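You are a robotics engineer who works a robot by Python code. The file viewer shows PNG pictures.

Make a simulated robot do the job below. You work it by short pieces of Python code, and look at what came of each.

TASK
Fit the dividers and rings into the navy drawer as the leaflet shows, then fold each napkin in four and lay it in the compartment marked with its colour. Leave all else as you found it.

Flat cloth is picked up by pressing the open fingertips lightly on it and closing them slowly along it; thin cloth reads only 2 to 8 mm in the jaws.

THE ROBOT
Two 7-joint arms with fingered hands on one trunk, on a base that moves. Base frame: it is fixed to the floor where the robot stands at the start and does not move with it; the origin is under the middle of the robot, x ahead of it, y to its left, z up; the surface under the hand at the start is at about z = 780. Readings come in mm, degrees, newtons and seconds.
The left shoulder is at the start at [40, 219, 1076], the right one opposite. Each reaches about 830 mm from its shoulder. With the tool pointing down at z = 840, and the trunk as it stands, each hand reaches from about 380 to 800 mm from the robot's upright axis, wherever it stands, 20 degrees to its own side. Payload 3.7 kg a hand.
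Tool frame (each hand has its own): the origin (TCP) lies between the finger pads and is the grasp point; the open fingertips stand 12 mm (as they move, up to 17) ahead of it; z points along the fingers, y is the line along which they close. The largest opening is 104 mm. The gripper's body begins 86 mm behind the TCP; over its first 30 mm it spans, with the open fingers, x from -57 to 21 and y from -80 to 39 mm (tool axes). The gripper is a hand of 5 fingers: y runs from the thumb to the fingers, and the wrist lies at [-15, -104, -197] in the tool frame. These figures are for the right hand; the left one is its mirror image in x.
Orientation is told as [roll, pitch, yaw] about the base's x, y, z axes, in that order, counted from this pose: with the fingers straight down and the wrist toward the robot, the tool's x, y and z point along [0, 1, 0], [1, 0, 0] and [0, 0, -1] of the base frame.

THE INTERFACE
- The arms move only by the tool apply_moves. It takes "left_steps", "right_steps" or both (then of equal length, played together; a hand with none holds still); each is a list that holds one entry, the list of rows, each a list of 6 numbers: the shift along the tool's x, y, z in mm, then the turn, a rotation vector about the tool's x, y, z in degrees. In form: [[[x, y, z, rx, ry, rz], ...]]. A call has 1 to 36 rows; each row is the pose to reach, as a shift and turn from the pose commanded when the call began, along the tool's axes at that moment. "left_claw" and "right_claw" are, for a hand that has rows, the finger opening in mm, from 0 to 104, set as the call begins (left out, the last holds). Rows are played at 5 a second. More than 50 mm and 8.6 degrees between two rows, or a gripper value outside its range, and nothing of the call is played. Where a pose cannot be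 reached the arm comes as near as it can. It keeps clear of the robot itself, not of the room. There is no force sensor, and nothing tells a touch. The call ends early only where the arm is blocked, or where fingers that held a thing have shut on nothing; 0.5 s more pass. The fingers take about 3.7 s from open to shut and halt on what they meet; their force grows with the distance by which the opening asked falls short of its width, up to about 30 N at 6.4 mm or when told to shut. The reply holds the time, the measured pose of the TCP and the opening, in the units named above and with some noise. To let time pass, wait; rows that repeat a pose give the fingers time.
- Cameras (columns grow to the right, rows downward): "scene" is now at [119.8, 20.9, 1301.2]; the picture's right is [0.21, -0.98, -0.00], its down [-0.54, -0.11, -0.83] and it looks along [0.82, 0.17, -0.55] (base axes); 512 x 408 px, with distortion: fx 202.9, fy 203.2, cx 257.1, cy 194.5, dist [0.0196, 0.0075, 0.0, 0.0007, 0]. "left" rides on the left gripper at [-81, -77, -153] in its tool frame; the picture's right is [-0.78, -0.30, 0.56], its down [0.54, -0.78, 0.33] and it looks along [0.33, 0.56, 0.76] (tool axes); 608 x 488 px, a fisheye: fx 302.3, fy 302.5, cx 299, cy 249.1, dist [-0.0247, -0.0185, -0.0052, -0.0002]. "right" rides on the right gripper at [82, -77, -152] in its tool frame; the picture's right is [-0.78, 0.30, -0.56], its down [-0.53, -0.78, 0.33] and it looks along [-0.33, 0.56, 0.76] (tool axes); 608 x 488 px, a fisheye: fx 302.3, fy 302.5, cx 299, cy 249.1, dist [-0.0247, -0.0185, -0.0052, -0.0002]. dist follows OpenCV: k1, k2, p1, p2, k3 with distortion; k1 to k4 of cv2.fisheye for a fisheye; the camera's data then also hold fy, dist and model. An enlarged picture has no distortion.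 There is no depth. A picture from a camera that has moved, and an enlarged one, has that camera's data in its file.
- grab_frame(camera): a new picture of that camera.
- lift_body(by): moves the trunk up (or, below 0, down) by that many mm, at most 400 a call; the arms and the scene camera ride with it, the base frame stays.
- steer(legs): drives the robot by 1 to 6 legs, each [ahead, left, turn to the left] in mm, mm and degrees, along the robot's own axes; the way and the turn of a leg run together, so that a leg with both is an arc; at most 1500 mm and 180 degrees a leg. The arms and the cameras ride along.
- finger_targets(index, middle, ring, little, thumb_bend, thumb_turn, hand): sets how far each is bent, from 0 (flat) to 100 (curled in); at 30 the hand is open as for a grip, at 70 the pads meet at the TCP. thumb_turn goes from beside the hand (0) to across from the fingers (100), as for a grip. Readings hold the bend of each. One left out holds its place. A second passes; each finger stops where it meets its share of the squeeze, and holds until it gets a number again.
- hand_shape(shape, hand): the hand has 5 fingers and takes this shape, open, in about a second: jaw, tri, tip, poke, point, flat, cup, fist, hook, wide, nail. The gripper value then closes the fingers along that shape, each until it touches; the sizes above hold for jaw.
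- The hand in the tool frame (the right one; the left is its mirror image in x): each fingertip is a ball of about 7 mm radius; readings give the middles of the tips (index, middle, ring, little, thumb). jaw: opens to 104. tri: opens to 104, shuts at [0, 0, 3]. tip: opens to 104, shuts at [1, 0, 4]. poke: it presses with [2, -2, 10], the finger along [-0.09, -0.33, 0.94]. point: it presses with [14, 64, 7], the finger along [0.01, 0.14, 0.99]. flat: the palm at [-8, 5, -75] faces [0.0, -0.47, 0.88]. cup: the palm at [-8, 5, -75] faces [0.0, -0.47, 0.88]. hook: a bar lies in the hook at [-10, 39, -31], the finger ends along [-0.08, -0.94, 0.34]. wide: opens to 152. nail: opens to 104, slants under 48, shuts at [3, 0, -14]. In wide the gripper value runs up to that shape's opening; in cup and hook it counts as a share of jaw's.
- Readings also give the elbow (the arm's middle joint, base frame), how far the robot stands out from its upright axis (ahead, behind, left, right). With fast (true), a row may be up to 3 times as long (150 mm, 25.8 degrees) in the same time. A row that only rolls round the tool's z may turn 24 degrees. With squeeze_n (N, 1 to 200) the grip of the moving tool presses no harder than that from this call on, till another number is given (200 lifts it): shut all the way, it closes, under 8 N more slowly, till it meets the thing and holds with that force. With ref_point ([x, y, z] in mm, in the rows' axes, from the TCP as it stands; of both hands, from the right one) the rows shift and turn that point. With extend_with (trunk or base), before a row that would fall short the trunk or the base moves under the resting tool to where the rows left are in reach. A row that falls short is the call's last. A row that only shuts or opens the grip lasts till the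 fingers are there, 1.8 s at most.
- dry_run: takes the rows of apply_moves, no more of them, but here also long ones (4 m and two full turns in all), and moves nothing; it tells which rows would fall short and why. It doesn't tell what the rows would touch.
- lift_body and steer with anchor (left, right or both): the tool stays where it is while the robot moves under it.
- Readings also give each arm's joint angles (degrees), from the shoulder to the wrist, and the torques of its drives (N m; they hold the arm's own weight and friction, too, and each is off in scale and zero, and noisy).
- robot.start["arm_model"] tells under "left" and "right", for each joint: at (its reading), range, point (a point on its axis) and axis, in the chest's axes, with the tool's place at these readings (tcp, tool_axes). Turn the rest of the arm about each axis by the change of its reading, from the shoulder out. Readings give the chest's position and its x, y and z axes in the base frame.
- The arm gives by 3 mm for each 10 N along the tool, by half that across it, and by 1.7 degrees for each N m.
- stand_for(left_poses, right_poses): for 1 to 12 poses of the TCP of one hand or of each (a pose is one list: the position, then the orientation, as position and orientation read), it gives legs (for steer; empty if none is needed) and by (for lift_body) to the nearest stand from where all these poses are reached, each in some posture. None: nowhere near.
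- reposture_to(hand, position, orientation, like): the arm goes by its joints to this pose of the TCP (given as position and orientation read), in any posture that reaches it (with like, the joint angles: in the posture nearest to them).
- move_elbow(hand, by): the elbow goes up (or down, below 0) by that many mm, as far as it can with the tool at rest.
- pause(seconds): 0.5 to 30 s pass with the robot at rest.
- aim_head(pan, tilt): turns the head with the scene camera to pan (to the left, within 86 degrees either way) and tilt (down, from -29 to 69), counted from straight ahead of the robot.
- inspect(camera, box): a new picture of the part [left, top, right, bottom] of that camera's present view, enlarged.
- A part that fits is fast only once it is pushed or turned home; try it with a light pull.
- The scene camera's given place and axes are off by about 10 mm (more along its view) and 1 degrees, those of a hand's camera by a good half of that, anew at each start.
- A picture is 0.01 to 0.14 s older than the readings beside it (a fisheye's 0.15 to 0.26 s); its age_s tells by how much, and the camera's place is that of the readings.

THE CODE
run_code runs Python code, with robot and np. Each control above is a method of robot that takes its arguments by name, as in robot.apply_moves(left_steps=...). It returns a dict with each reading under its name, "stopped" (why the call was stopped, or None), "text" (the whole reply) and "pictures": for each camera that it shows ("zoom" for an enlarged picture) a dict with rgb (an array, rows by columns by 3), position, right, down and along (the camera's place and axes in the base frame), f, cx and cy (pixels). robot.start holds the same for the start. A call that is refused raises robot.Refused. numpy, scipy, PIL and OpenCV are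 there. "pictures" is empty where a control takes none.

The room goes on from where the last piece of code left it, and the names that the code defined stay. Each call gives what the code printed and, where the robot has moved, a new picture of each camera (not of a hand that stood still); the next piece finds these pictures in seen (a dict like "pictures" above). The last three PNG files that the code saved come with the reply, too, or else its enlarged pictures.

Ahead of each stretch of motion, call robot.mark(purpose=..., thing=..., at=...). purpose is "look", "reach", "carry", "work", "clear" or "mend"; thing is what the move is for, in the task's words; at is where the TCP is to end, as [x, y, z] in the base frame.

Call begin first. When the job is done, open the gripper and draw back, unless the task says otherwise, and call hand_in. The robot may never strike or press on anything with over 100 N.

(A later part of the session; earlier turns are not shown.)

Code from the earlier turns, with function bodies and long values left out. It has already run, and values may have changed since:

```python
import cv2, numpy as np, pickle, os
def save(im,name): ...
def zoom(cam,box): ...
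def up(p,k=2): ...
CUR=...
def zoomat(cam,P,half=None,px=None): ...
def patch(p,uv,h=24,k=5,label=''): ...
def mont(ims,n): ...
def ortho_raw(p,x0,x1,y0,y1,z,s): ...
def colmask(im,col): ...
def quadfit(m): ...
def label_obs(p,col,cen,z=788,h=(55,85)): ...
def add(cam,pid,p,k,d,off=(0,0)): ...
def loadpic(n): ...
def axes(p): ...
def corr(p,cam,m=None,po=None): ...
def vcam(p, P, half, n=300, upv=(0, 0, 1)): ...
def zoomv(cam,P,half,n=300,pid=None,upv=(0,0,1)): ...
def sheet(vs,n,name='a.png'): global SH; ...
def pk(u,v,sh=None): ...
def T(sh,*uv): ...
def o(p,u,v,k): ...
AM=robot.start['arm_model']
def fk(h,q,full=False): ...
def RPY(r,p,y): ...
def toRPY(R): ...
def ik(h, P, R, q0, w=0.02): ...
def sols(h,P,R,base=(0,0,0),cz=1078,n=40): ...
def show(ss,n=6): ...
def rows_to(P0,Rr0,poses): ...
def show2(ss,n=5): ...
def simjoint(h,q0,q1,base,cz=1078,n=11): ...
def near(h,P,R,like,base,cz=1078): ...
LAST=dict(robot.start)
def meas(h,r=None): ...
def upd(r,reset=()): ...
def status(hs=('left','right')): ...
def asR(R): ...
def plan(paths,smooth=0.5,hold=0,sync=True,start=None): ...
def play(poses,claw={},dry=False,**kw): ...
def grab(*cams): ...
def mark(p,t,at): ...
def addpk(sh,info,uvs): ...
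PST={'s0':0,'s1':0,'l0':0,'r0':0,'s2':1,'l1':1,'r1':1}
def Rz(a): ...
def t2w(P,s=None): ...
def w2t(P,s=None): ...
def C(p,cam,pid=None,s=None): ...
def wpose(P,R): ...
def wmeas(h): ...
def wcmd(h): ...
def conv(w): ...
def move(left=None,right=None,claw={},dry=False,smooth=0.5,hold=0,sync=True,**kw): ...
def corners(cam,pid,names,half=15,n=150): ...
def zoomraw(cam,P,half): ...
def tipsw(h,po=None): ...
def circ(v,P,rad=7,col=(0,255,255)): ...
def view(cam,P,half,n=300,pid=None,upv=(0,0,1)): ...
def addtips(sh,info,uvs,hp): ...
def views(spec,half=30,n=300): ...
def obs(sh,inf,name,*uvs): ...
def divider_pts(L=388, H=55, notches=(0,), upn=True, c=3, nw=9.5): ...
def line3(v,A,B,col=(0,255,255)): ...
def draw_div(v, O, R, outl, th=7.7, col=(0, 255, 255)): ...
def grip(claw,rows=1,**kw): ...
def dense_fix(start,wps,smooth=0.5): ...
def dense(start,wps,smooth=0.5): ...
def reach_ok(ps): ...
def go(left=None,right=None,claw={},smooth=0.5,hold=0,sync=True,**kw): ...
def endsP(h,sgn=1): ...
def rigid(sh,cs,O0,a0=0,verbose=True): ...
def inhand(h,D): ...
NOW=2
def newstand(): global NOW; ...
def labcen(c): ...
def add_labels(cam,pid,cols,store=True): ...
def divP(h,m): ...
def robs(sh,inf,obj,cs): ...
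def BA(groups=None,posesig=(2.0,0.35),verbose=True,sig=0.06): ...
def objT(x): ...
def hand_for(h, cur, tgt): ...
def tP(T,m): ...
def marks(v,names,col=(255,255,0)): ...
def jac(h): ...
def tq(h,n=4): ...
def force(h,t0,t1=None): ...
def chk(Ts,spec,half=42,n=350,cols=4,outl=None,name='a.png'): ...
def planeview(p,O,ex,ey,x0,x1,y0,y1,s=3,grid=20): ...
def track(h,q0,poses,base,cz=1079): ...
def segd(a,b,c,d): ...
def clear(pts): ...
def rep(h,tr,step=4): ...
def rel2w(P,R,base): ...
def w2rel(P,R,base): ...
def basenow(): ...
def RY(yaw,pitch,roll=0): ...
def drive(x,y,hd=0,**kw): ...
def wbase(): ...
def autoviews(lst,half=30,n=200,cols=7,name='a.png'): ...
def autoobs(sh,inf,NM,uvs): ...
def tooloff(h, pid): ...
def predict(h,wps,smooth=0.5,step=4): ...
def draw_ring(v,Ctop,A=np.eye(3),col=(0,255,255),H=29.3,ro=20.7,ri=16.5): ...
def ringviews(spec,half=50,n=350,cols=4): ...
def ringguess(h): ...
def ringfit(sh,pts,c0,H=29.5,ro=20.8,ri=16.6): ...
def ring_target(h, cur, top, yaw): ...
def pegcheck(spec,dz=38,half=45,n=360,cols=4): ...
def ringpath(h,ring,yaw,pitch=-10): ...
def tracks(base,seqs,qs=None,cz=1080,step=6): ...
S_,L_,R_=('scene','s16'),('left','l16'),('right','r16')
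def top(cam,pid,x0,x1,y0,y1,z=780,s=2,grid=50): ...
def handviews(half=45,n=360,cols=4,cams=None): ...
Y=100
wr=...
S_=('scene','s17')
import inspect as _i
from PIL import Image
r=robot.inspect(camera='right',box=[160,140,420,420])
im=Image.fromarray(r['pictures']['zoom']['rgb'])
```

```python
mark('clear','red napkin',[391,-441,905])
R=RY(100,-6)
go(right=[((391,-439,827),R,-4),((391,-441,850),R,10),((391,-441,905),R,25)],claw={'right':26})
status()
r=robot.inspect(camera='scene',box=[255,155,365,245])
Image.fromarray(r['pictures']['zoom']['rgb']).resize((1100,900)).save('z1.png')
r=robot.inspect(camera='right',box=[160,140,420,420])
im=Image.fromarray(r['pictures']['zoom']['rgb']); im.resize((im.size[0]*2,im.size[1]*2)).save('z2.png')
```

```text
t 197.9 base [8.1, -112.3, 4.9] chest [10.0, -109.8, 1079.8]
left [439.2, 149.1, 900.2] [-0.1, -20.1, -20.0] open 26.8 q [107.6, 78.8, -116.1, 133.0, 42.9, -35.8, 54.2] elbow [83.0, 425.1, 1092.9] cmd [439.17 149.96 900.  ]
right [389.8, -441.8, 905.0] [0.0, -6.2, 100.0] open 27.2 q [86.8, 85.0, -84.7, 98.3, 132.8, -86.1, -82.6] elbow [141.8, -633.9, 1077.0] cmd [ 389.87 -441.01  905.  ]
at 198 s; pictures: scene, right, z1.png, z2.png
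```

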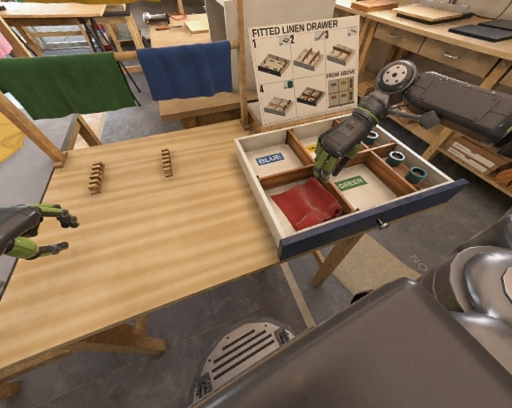

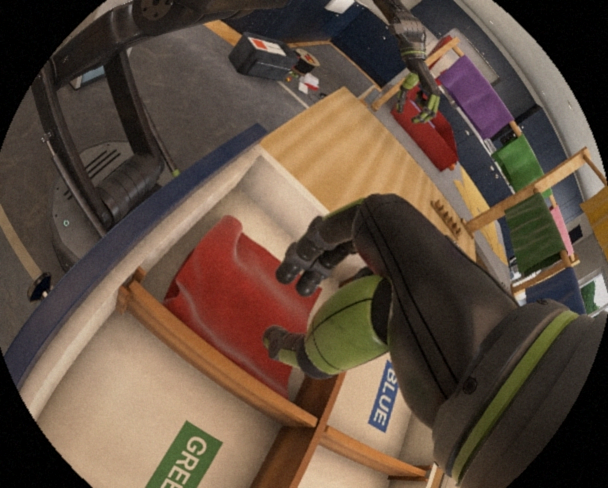

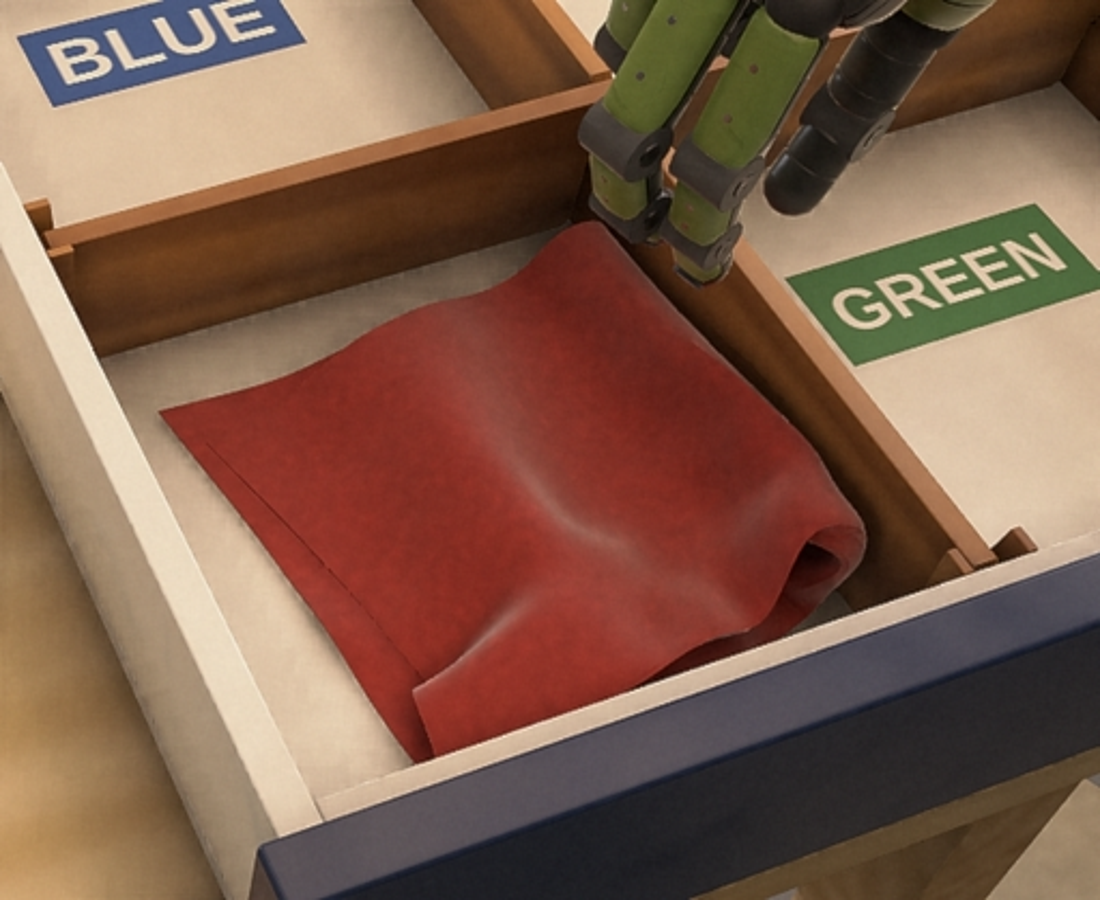

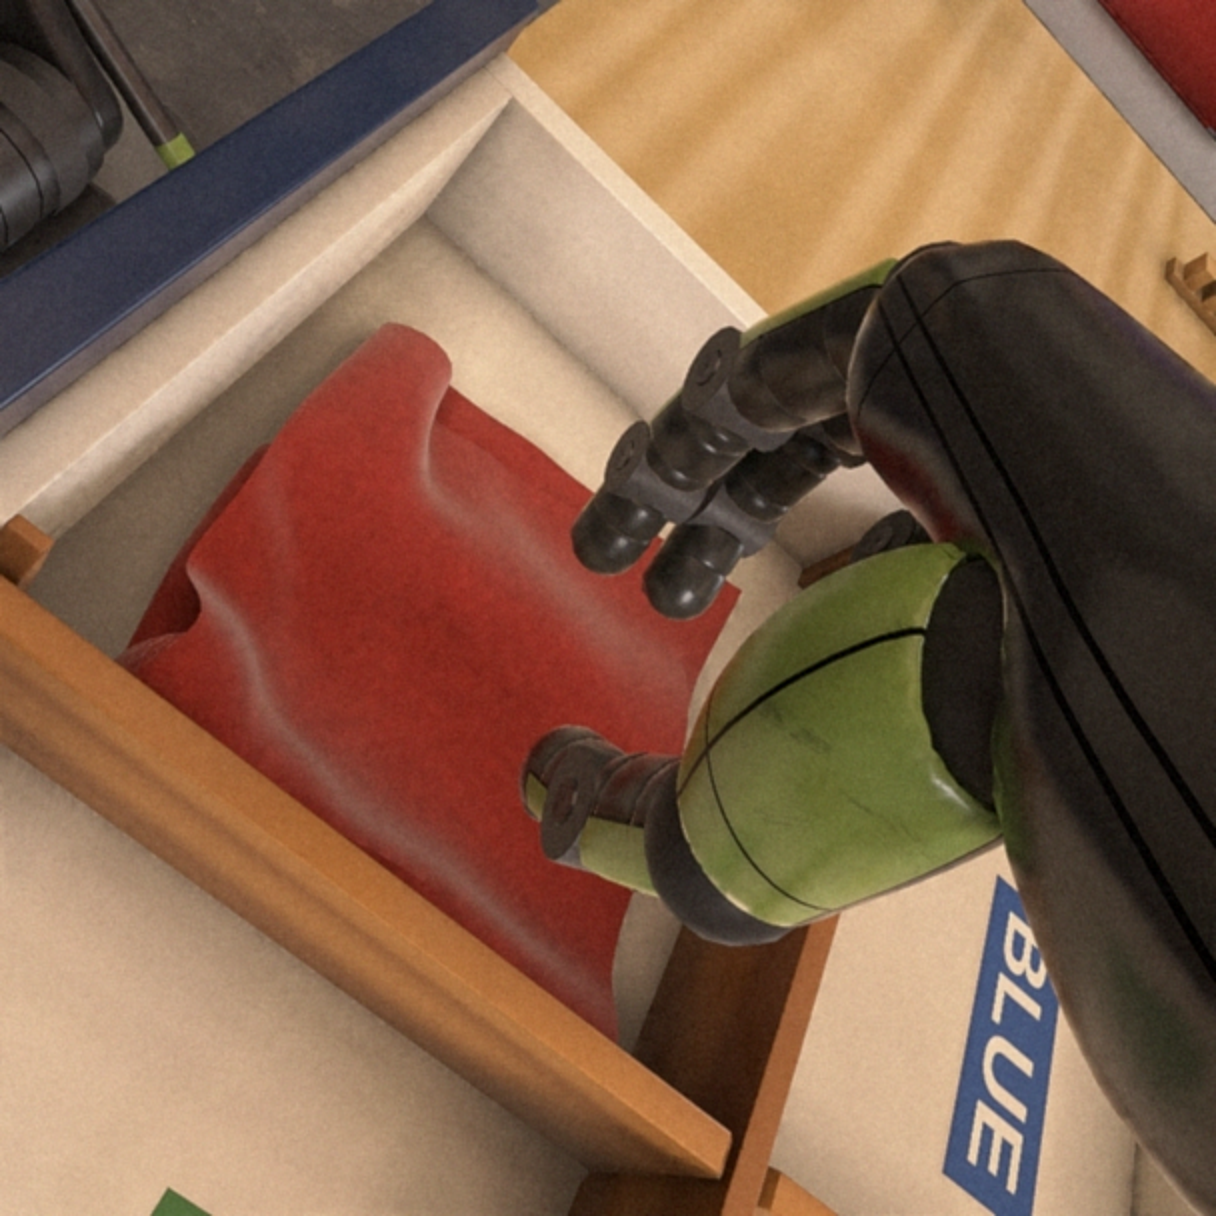

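```python
grab('scene','right')
print(S_,R_,L_)
import inspect as _i
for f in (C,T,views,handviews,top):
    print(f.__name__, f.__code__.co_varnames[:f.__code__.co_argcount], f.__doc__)
a=top(*S_,280,510,-500,-270,z=795,s=4,grid=20)
b=top(*R_,280,510,-500,-270,z=795,s=4,grid=20)
print(type(a))
save(mont([a,b],2),'a.png')
```

```text
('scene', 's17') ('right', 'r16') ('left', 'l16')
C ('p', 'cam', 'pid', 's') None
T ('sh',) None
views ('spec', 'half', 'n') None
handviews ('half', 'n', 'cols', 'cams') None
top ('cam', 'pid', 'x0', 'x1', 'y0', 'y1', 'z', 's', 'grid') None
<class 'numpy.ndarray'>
at 198 s; pictures: a.png
```

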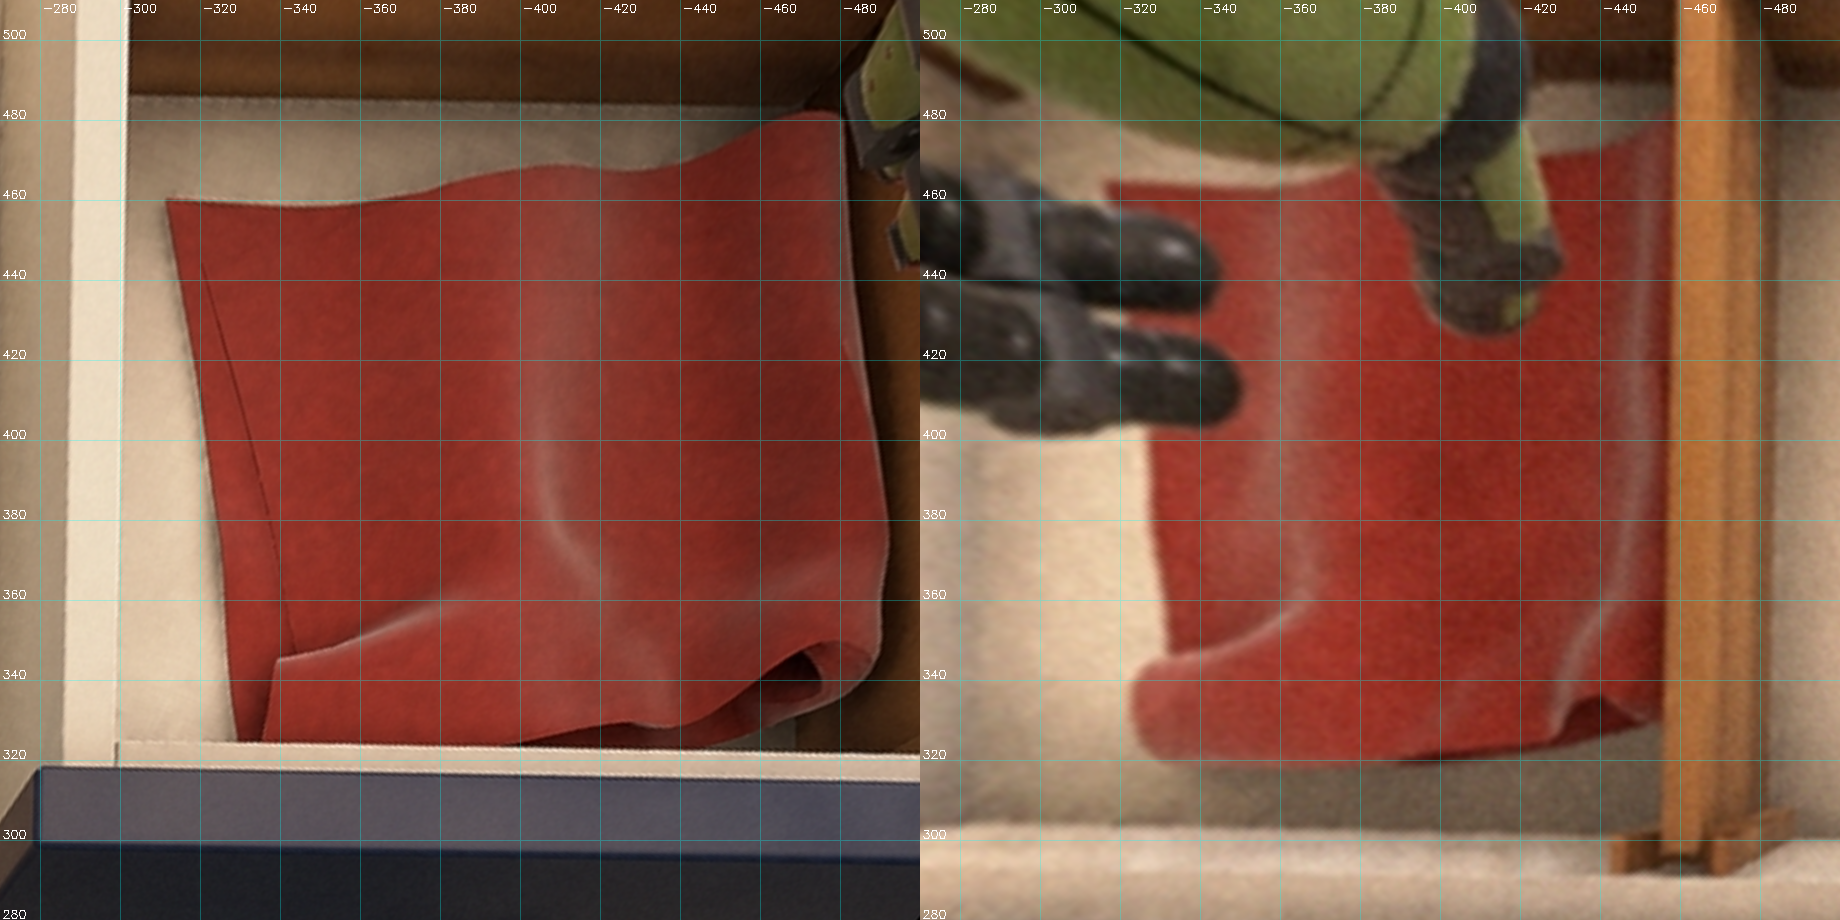

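```python
import dis,io
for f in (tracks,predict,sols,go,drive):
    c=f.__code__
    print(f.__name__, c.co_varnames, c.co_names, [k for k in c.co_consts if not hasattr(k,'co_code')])
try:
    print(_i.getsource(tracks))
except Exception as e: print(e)
s=io.StringIO(); dis.dis(tracks,file=s); 
print('\n'.join(l[20:].strip().replace('  ','') for l in s.getvalue().splitlines() if any(k in l for k in ('LOAD_','STORE_','CALL','FOR_ITER','RETURN','UNPACK')))[:6000])
```

```text
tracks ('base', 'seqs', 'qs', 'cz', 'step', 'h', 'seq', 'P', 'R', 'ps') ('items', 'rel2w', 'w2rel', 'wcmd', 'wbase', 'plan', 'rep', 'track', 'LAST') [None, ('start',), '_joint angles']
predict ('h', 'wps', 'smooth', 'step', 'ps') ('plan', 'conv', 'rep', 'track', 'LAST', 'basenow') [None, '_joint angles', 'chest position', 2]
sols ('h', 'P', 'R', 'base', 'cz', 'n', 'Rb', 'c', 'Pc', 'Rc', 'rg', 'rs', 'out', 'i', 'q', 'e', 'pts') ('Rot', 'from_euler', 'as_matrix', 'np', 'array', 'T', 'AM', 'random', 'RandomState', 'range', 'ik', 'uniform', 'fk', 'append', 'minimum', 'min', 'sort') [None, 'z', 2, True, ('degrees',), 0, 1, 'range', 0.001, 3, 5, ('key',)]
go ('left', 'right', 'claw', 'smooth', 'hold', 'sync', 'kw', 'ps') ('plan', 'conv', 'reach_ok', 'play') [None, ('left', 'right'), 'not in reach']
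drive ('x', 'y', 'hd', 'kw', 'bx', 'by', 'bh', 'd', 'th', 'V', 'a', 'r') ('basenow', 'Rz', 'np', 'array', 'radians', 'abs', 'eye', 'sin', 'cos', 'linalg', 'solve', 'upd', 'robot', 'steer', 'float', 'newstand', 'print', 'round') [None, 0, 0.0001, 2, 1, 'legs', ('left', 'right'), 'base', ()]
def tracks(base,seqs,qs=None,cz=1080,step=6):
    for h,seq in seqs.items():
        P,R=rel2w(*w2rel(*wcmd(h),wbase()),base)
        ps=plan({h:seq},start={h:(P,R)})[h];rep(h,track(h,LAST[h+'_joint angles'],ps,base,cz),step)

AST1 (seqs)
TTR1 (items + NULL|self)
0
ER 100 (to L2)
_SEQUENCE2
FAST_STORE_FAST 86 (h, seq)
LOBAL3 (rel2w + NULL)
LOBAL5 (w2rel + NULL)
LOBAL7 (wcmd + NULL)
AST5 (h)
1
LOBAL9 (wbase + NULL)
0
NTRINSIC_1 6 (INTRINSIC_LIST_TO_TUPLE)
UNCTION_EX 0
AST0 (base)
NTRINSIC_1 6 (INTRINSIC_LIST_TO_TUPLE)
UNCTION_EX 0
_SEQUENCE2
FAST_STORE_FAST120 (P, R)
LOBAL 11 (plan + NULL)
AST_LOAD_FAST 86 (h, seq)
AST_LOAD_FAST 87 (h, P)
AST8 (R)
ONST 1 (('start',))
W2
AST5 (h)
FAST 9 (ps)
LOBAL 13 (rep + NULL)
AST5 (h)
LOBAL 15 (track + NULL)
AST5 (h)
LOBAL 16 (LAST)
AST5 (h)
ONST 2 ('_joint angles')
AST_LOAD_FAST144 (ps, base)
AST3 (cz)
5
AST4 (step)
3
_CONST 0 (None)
at 198 s; pictures: none, as the robot has not moved
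```

```python
def ev(base,h,seq,cz,q0=None,start=None,name=''):
    if start is None: start=rel2w(*w2rel(*wcmd(h),wbase()),base)
    ps=plan({h:seq},start={h:start})[h]
    tr=track(h,LAST[h+'_joint angles'] if q0 is None else q0,ps,base,cz)
    rg=np.array(AM[h]['range']);Q=np.array([q for q,e,p in tr])
    mar=np.minimum(Q-rg[:,0],rg[:,1]-Q)
    print(f'{name:10s}{h[0]} err {max(e for q,e,p in tr)*200:5.1f} margin {mar.min():4.0f}(j{mar.min(0).argmin()+1}) clear {min(clear(p) for q,e,p in tr):4.0f} q',np.round(Q[-1]).astype(int),'el',np.round(tr[-1][2][3]).astype(int))
    return Q[-1],ps[-1]
print(AM['left']['range'],AM['right']['range'])
print(RY(0,-45,10))
for base in [(100,-115,5),(120,-120,6)]:
  print('BASE',base)
  for h,s in (('left',1),('right',-1)):
    q,st=ev(base,h,[((780,-28+s*110,1400),RY(0,-45,s*5),40),((880,-28+s*110,1306),None,30)],1200,name='yellow')
    q,st=ev(base,h,[((700,-40+s*110,1380),None,40),((620,-60+s*110,1000),None,40),((500,-60+s*110,805),RY(0,-42,s*5),30)],1100,q,st,'lay')
    if h=='right':
        q2,st2=ev(base,h,[((470,-150,900),None,30),((565,-60,850),RY(90,0),30),((565,-60,790),None,20)],1080,q,st,'pinch2')
        q3,st3=ev(base,h,[((565,-60,1000),None,30),((470,-560,990),RY(0,0),30),((640,-584,828),RY(0,-6),20)],1080,q2,st2,'yelcomp')
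        ev(base,h,[((565,-60,1000),None,30),((470,-385,990),RY(0,0),30),((640,-385,828),RY(0,-6),20)],1080,q2,st2,'bluecomp')
        ev(base,h,[((565,-60,1000),None,30),((391,-450,990),RY(90,0),30),((391,-635,828),RY(90,-6),20)],1080,q2,st2,'grncomp')
    ev(base,h,[((780,-190+s*100,1160),RY(0,-45,s*5),40),((880,-190+s*100,1066),None,30)],1080,q,st,'blue')
    ev(base,h,[((780,140+s*100,1160),RY(0,-45,s*5),40),((880,140+s*100,1066),None,30)],1080,q,st,'green')
```

```text
[[-66.0, 170.0], [-23.0, 147.0], [-147.0, 147.0], [2.0, 144.0], [-164.0, 164.0], [-115.0, 115.0], [-172.0, 172.0]] [[-66.0, 170.0], [-23.0, 147.0], [-147.0, 147.0], [2.0, 144.0], [-164.0, 164.0], [-115.0, 115.0], [-172.0, 172.0]]
[[-0.12  0.71  0.7 ]
 [ 0.98  0.    0.17]
 [ 0.12  0.71 -0.7 ]]
BASE (100, -115, 5)
yellow    l err   0.0 margin   17(j4) clear   53 q [ 113   15 -102   48   49  -36   57] el [ 403  195 1314]
lay       l err   0.0 margin    7(j6) clear   10 q [  80   31 -138  133  -24 -108  122] el [ 379  281 1036]
blue      l err   0.0 margin    7(j6) clear   27 q [ 101   -5 -104   42   28  -45   81] el [ 432   85 1135]
green     l err   0.0 margin    6(j4) clear    1 q [ 111   29 -128   53   27  -14   92] el [ 377  272 1168]
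yellow    r err   0.0 margin   30(j4) clear  424 q [108   9 -88  50  31 -56  63] el [ 461 -331 1295]
lay       r err  29.6 margin    2(j6) clear  428 q [  99   -2 -144  130   27 -112  155] el [ 471 -279 1130]
pinch2    r err  23.4 margin    1(j2) clear  480 q [ 112   10 -143   89   -3   21  103] el [ 458 -346 1183]
yelcomp   r err  96.8 margin    1(j7) clear  482 q [-35 125 -10  92 -43   2 170] el [ 300 -581 1211]
bluecomp  r err 163.7 margin    2(j3) clear  482 q [-48 132  18 113  39 -32 101] el [ 353 -543 1211]
grncomp   r err   0.0 margin    1(j1) clear  482 q [ 154  114 -136   78  -71  113   80] el [ 147 -628  969]
blue      r err  23.3 margin    1(j3) clear  484 q [ 124   23 -143   74   27  -37  113] el [ 423 -420 1229]
green     r err  21.7 margin    1(j6) clear  287 q [ 93 -22 -80  18   7 -48  73] el [ 433 -170 1099]
BASE (120, -120, 6)
yellow    l err   0.0 margin   16(j4) clear   46 q [ 114   18 -102   56   46  -39   61] el [ 410  212 1318]
lay       l err   0.0 margin    4(j6) clear    5 q [  79   31 -140  135  -26 -111  121] el [ 390  281 1030]
blue      l err   0.0 margin    4(j6) clear   27 q [ 102   -2 -103   51   26  -50   83] el [ 448  104 1140]
green     l err   0.0 margin    3(j4) clear   -6 q [ 112   32 -126   60   23  -17   94] el [ 379  284 1172]
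yellow    r err   0.0 margin   28(j4) clear  424 q [108  13 -88  59  29 -62  66] el [ 484 -353 1296]
lay       r err  28.5 margin    2(j3) clear  428 q [ 102  -14 -145  131   41 -113  167] el [ 474 -217 1144]
pinch2    r err  30.5 margin    1(j2) clear  467 q [ 114   11 -143   95   -3   17  104] el [ 479 -349 1192]
yelcomp   r err  98.0 margin    1(j7) clear  482 q [-29 125 -18  98 -43  -1 171] el [ 312 -584 1224]
bluecomp  r err 163.7 margin    1(j3) clear  482 q [-41 146  -6 116 -19 -22 170] el [ 385 -493 1263]
grncomp   r err   0.0 margin    1(j6) clear  482 q [ 144  117 -126   82  -71  114   80] el [ 147 -629  966]
blue      r err  21.3 margin    1(j3) clear  484 q [ 127   26 -144   81   26  -42  114] el [ 437 -436 1239]
green     r err  19.7 margin    1(j2) clear  279 q [ 96 -22 -90  20  17 -52  75] el [ 452 -167 1107]
at 198 s; pictures: none, as the robot has not moved
```

```python
mark('reach','yellow napkin',[830,-28,1356])
upd(robot.lift_body(by=130),('left','right'))
upd(robot.aim_head(pan=2,tilt=25))
status()
YC=-28.5
Lw=[((560,110,1200),RY(-8,-35,-8),45),((720,YC+105+5,1356),RY(0,-45,-8),45)]
Rw=[((470,-330,1150),RY(40,-25,8),45,8),((720,YC-105+5,1356),RY(0,-45,8),45)]
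predict('left',Lw);predict('right',Rw)
ps=plan({'left':conv(Lw),'right':conv(Rw)});print(len(ps['left']),reach_ok(ps))
```

```text
t 201.3 base [8.1, -112.2, 4.9] chest [10.4, -110.0, 1211.4]
left [439.5, 149.6, 1030.2] [-0.2, -20.1, -20.0] open 26.8 q [109.9, 78.6, -119.1, 132.9, 42.1, -35.2, 55.2] elbow [82.8, 424.8, 1227.9] cmd [ 439.5  149.5 1029.8]
right [390.1, -441.5, 1034.7] [0.1, -6.2, 100.0] open 27.2 q [90.3, 85.0, -88.9, 98.3, 133.0, -85.6, -83.0] elbow [141.9, -634.2, 1209.8] cmd [ 390.1 -441.4 1034.3]
left min clear 130 max err 0.0
   q [ 111.   78. -118.  133.   43.  -36.   56.] elbow [  87.  424. 1230.] clear 130
   q [ 117.   63. -108.  120.   46.  -39.   69.] elbow [ 152.  398. 1276.] clear 146
   q [ 120.   42. -103.   91.   51.  -38.   68.] elbow [ 230.  329. 1330.] clear 178
   q [ 121.   30. -103.   71.   57.  -35.   62.] elbow [ 266.  273. 1351.] clear 193
right min clear 543 max err 0.0
   q [ 91.  85. -89.  98. 134. -85. -82.] elbow [ 142. -634. 1211.] clear 711
   q [ 94.  89. -86. 108. 135. -62. -53.] elbow [ 122. -638. 1213.] clear 711
   q [ 98.  85. -82. 120. 104. -40.   2.] elbow [ 141. -634. 1219.] clear 711
   q [106.  56. -82. 109.  58. -49.  53.] elbow [ 275. -559. 1266.] clear 676
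   q [110.  24. -83.  76.  37. -60.  68.] elbow [ 356. -409. 1316.] clear 550
   q [111.  22. -83.  74.  36. -60.  68.] elbow [ 357. -401. 1318.] clear 543
18 True
at 201 s; pictures: scene, right, left
```

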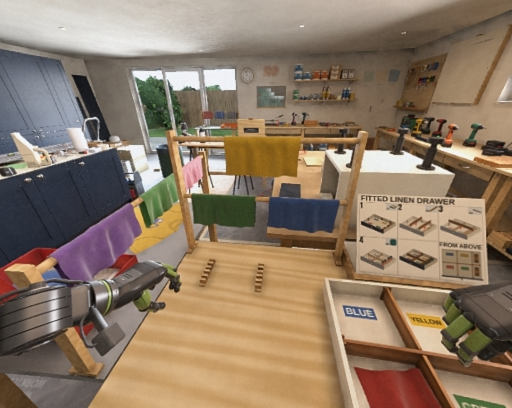

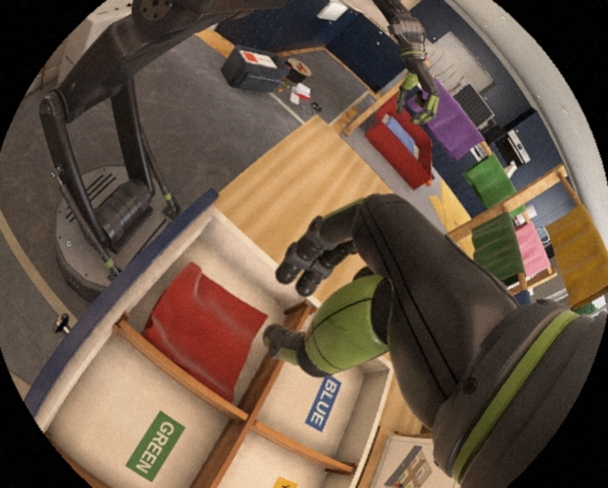

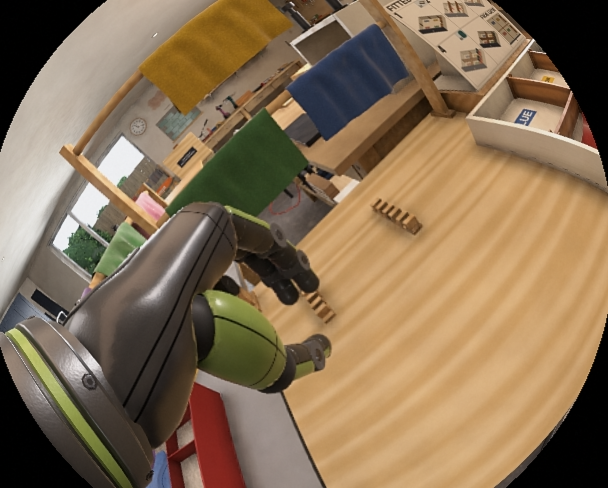

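```python
S_=('scene','s18');L_=('left','l17');R_=('right','r17')
grab('scene','left','right')
pts=[(880,109,1306),(880,-166,1306),(872,109,1177),(866,-166,1175)]
vs,inf=views([(*S_,p) for p in pts]+[(*L_,p) for p in pts],half=40,n=400)
SHg=sheet(vs,4)
r=robot.inspect(camera='scene',box=[160,115,380,255]);Image.fromarray(r['pictures']['zoom']['rgb']).resize((1540,980)).save('z1.png')
```

```text
at 201 s; pictures: a.png, z1.png
```

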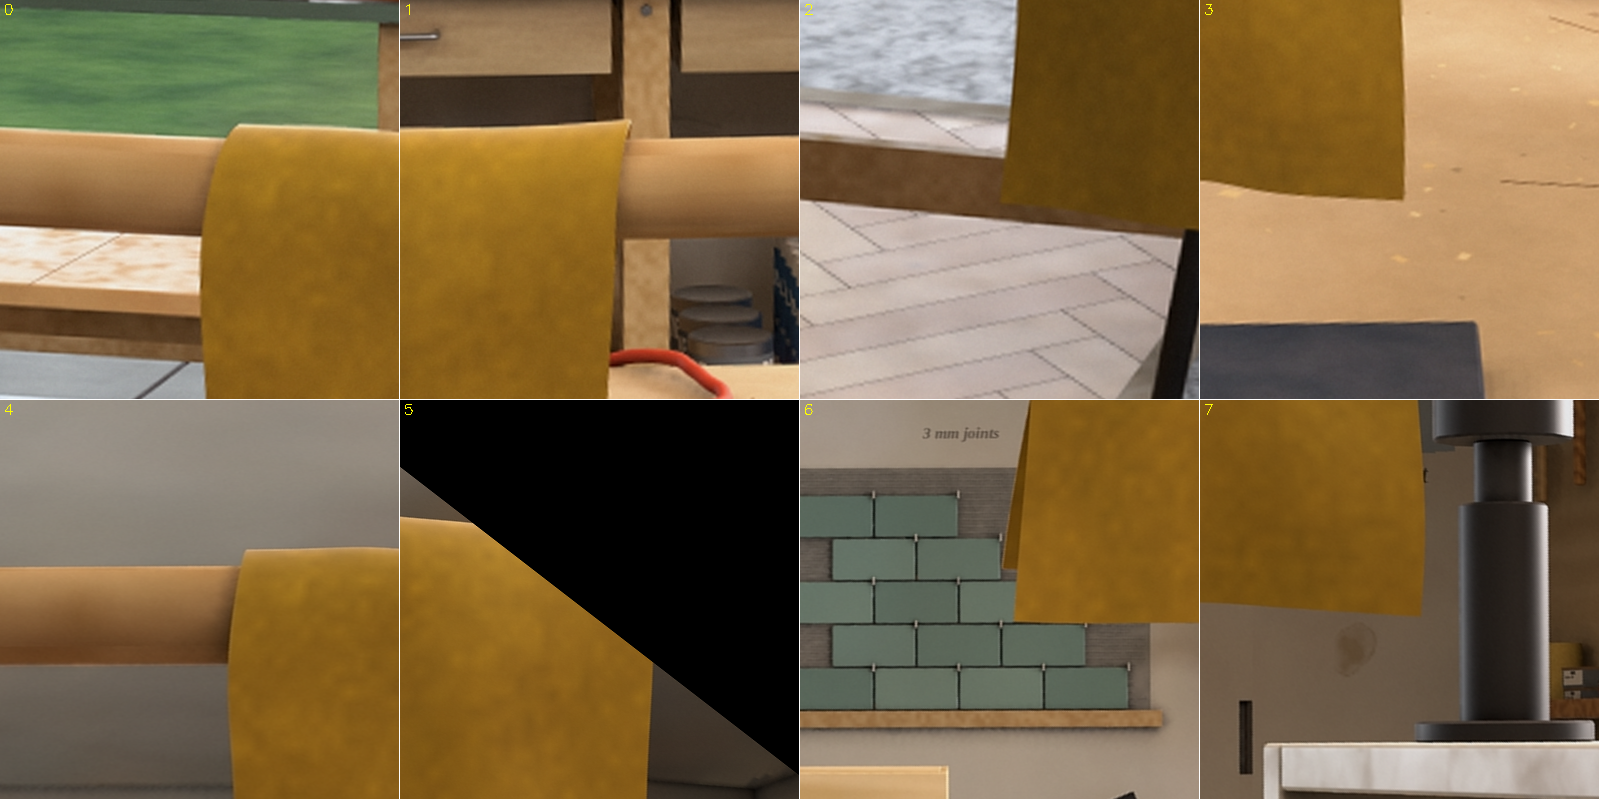

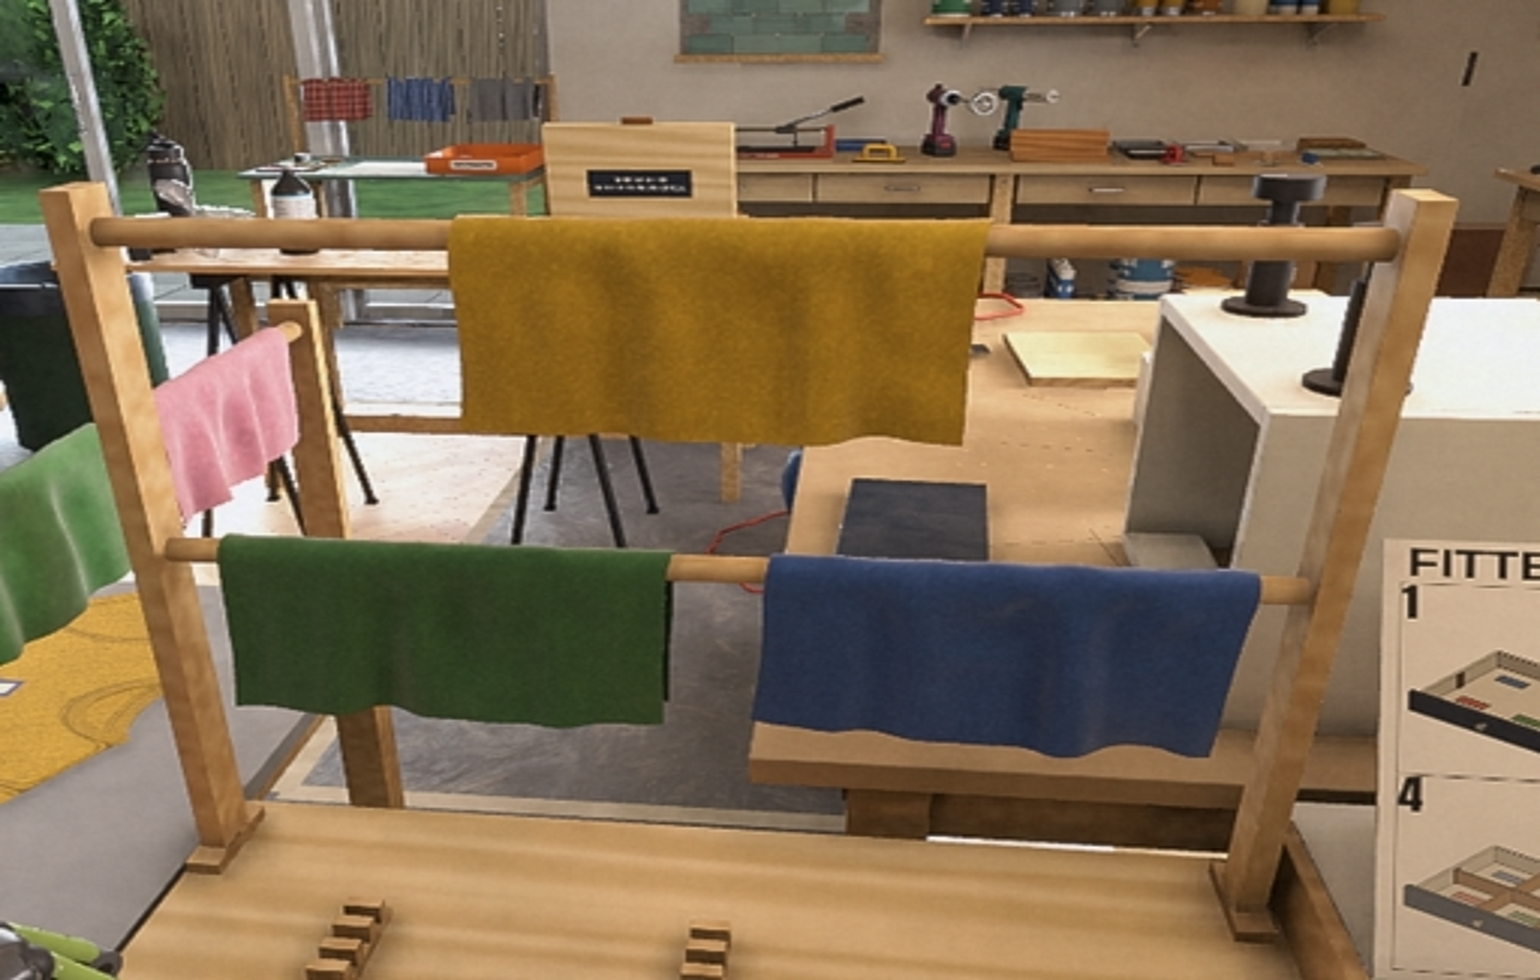

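```python
print('left edge rail centre',T(SHg,(205,186),(230,615)))
print('left top',T(SHg,(238,124),(246,549)))
print('hem L',T(SHg,(1003,201),(1014,621)))
print('hem R',T(SHg,(1404,199),(1422,616)))
def rayp(sh,u,v,x):
    o,d=pk(u,v,sh)[:2] if isinstance(pk(u,v,sh)[0],np.ndarray) else (None,None)
    return o,d
```

```text
left edge rail centre (array([ 884.24,  105.96, 1306.16]), [3.7, 3.7])
left top (array([ 886.53,  101.2 , 1319.62]), [2.0, 2.0])
hem L (array([ 875.97,  107.81, 1174.16]), [2.1, 2.1])
hem R (array([ 865.29, -168.49, 1173.48]), [2.5, 2.5])
at 201 s; pictures: none, as the robot has not moved
```

```python
YC=-31
mark('reach','yellow napkin',[833,YC,1355])
Lw=[((560,105,1200),RY(-8,-35,-8),45),((724,YC+105-9.4,1355),RY(-1,-45,-8),45)]
Rw=[((470,-330,1150),RY(40,-25,8),45,8),((720,YC-105-9.4,1355),RY(-1,-45,8),45)]
go(left=Lw,right=Rw,claw={'left':56,'right':56})
status()
bx,by,bh=basenow()
drive(bx+110*np.cos(np.radians(bh)),by+110*np.sin(np.radians(bh)),bh)
status()
S_=('scene','s19');L_=('left','l18');R_=('right','r18')
grab('scene','left','right')
pts=[(884,106,1306),(880,-168,1306)]
vs,inf=views([(*L_,pts[0]),(*S_,pts[0]),(*R_,pts[0]),(*L_,(884,74,1320)),(*R_,pts[1]),(*S_,pts[1]),(*L_,pts[1]),(*R_,(880,-136,1320))],half=50,n=400)
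SHg=sheet(vs,4)
```

```text
t 206.0 base [8.1, -112.2, 4.9] chest [11.9, -109.4, 1210.8]
left [722.8, 64.1, 1355.3] [-8.0, -44.9, -1.1] open 54.9 q [119.8, 28.2, -101.2, 69.9, 56.3, -35.1, 61.7] elbow [272.1, 266.0, 1349.1] cmd [ 723.13   64.42 1355.  ]
right [717.8, -144.4, 1356.8] [7.5, -45.1, -0.4] open 55.3 q [111.3, 24.6, -83.7, 76.6, 36.8, -60.3, 68.7] elbow [353.0, -415.0, 1319.0] cmd [ 719.02 -145.58 1355.  ]
base [ 120.  -100.3    4.8]
t 207.9 base [116.8, -104.4, 4.6] chest [120.0, -100.3, 1210.9]
left [830.9, 72.8, 1355.7] [-8.0, -44.9, -1.1] open 54.9 q [119.8, 28.2, -101.2, 70.0, 56.2, -35.2, 61.8] elbow [380.1, 274.8, 1349.1] cmd [ 830.9   72.8 1355.7]
right [826.2, -135.2, 1356.7] [7.5, -45.1, -0.4] open 55.3 q [111.3, 24.6, -83.7, 76.6, 36.8, -60.3, 68.7] elbow [461.1, -405.9, 1319.0] cmd [ 826.2 -135.2 1356.7]
at 208 s; pictures: scene, right, left, a.png
```

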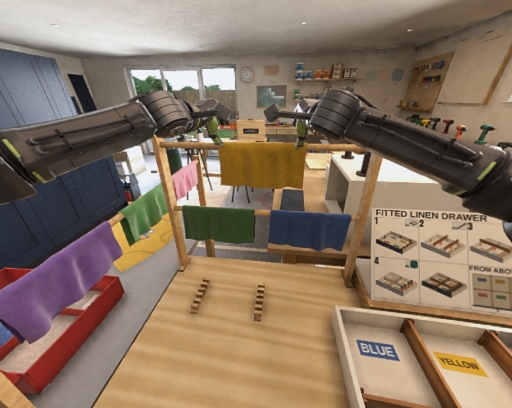

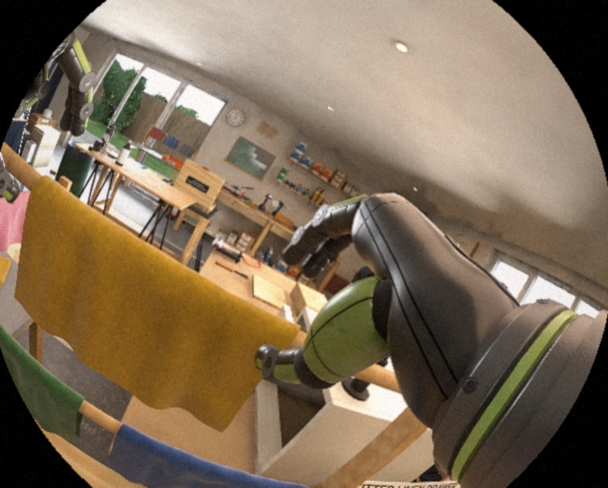

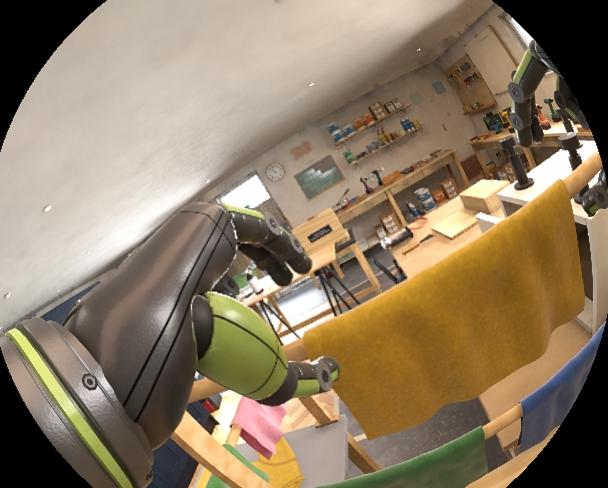

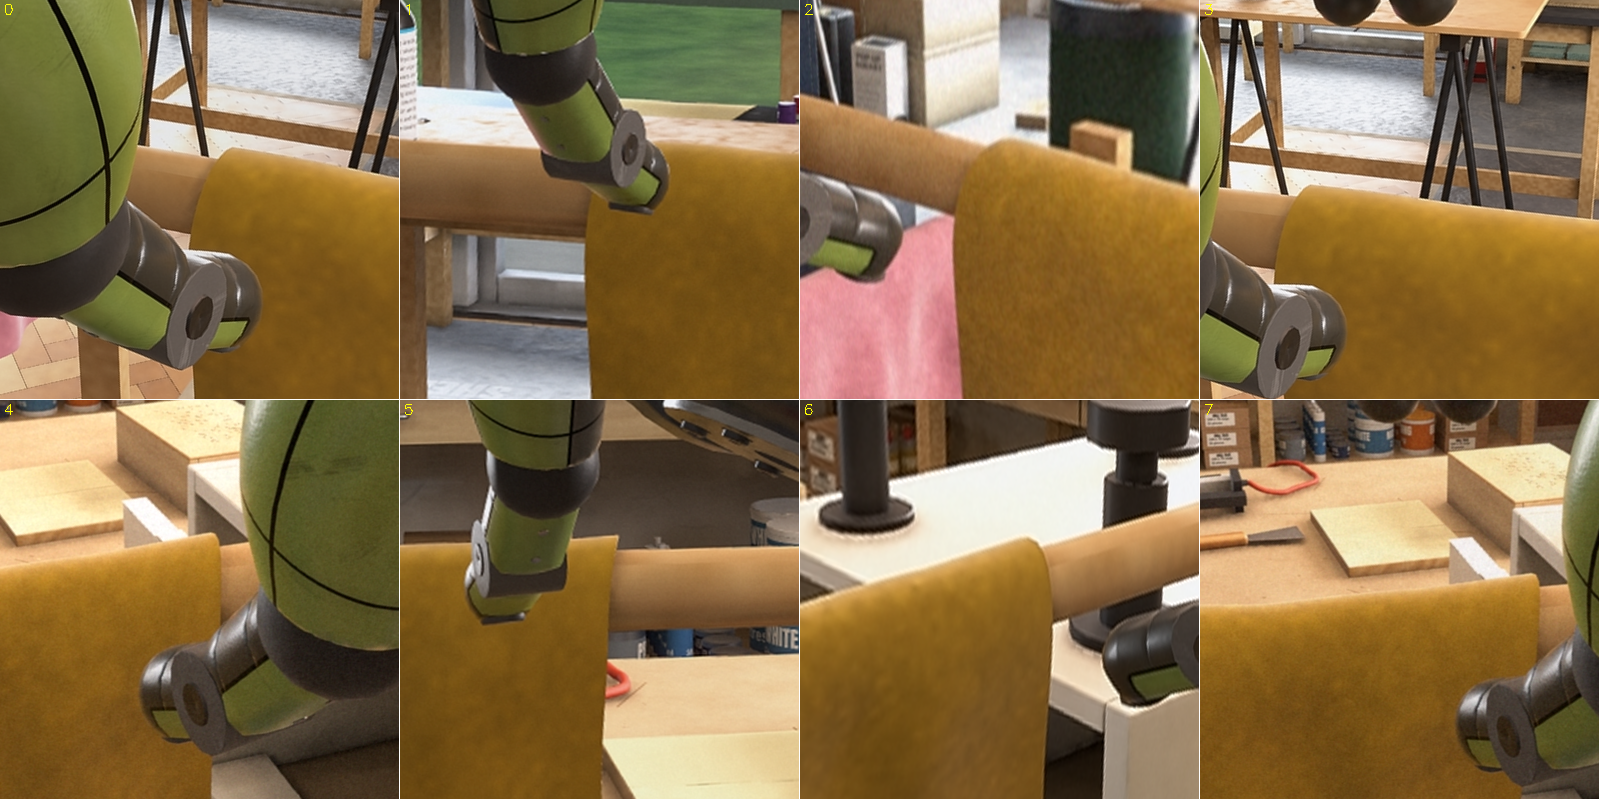

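```python
RL=RY(-1,-40,-8);RR=RY(-1,-40,8)
railL=np.array([884,73,1307.5]);railR=np.array([881,-137,1308.])
def tgt(rail,R,d): return rail-d*R[:,2]
mark('reach','yellow napkin',tgt(railL,RL,7))
go(left=[(tgt(railL,RL,35),RL,14),(tgt(railL,RL,7),RL,8)],right=[(tgt(railR,RR,35),RR,14),(tgt(railR,RR,7),RR,8)])
status()
S_=('scene','s20');L_=('left','l19');R_=('right','r19')
grab('scene','left','right')
vs,inf=views([(*L_,railL),(*S_,railL),(*R_,railL),(*R_,railR),(*S_,railR),(*L_,railR)],half=55,n=480)
SHg=sheet(vs,3)
print(tipsw('left'),tipsw('right'))
```

```text
t 210.0 base [116.9, -104.4, 4.6] chest [120.9, -100.2, 1210.9]
left [879.4, 74.0, 1312.5] [-8.3, -39.9, -1.0] open 54.9 q [113.5, 20.3, -100.3, 52.8, 69.2, -31.3, 46.3] elbow [411.9, 235.9, 1327.1] cmd [ 878.69   73.8  1312.81]
right [876.2, -138.4, 1313.7] [7.9, -40.1, -1.2] open 55.3 q [106.9, 19.4, -83.5, 62.4, 40.2, -53.7, 62.6] elbow [474.8, -376.9, 1300.0] cmd [ 875.55 -138.15 1313.31]
[[ 909.03   64.01 1332.62]
 [ 909.89   80.56 1331.14]
 [ 842.17  107.4  1347.51]
 [ 839.08  119.59 1351.14]
 [ 855.2    74.54 1287.61]] [[ 906.06 -129.2  1334.58]
 [ 906.88 -146.92 1333.02]
 [ 837.85 -170.23 1348.43]
 [ 833.54 -181.15 1351.58]
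 [ 851.95 -137.22 1288.56]]
at 210 s; pictures: scene, right, left, a.png
```

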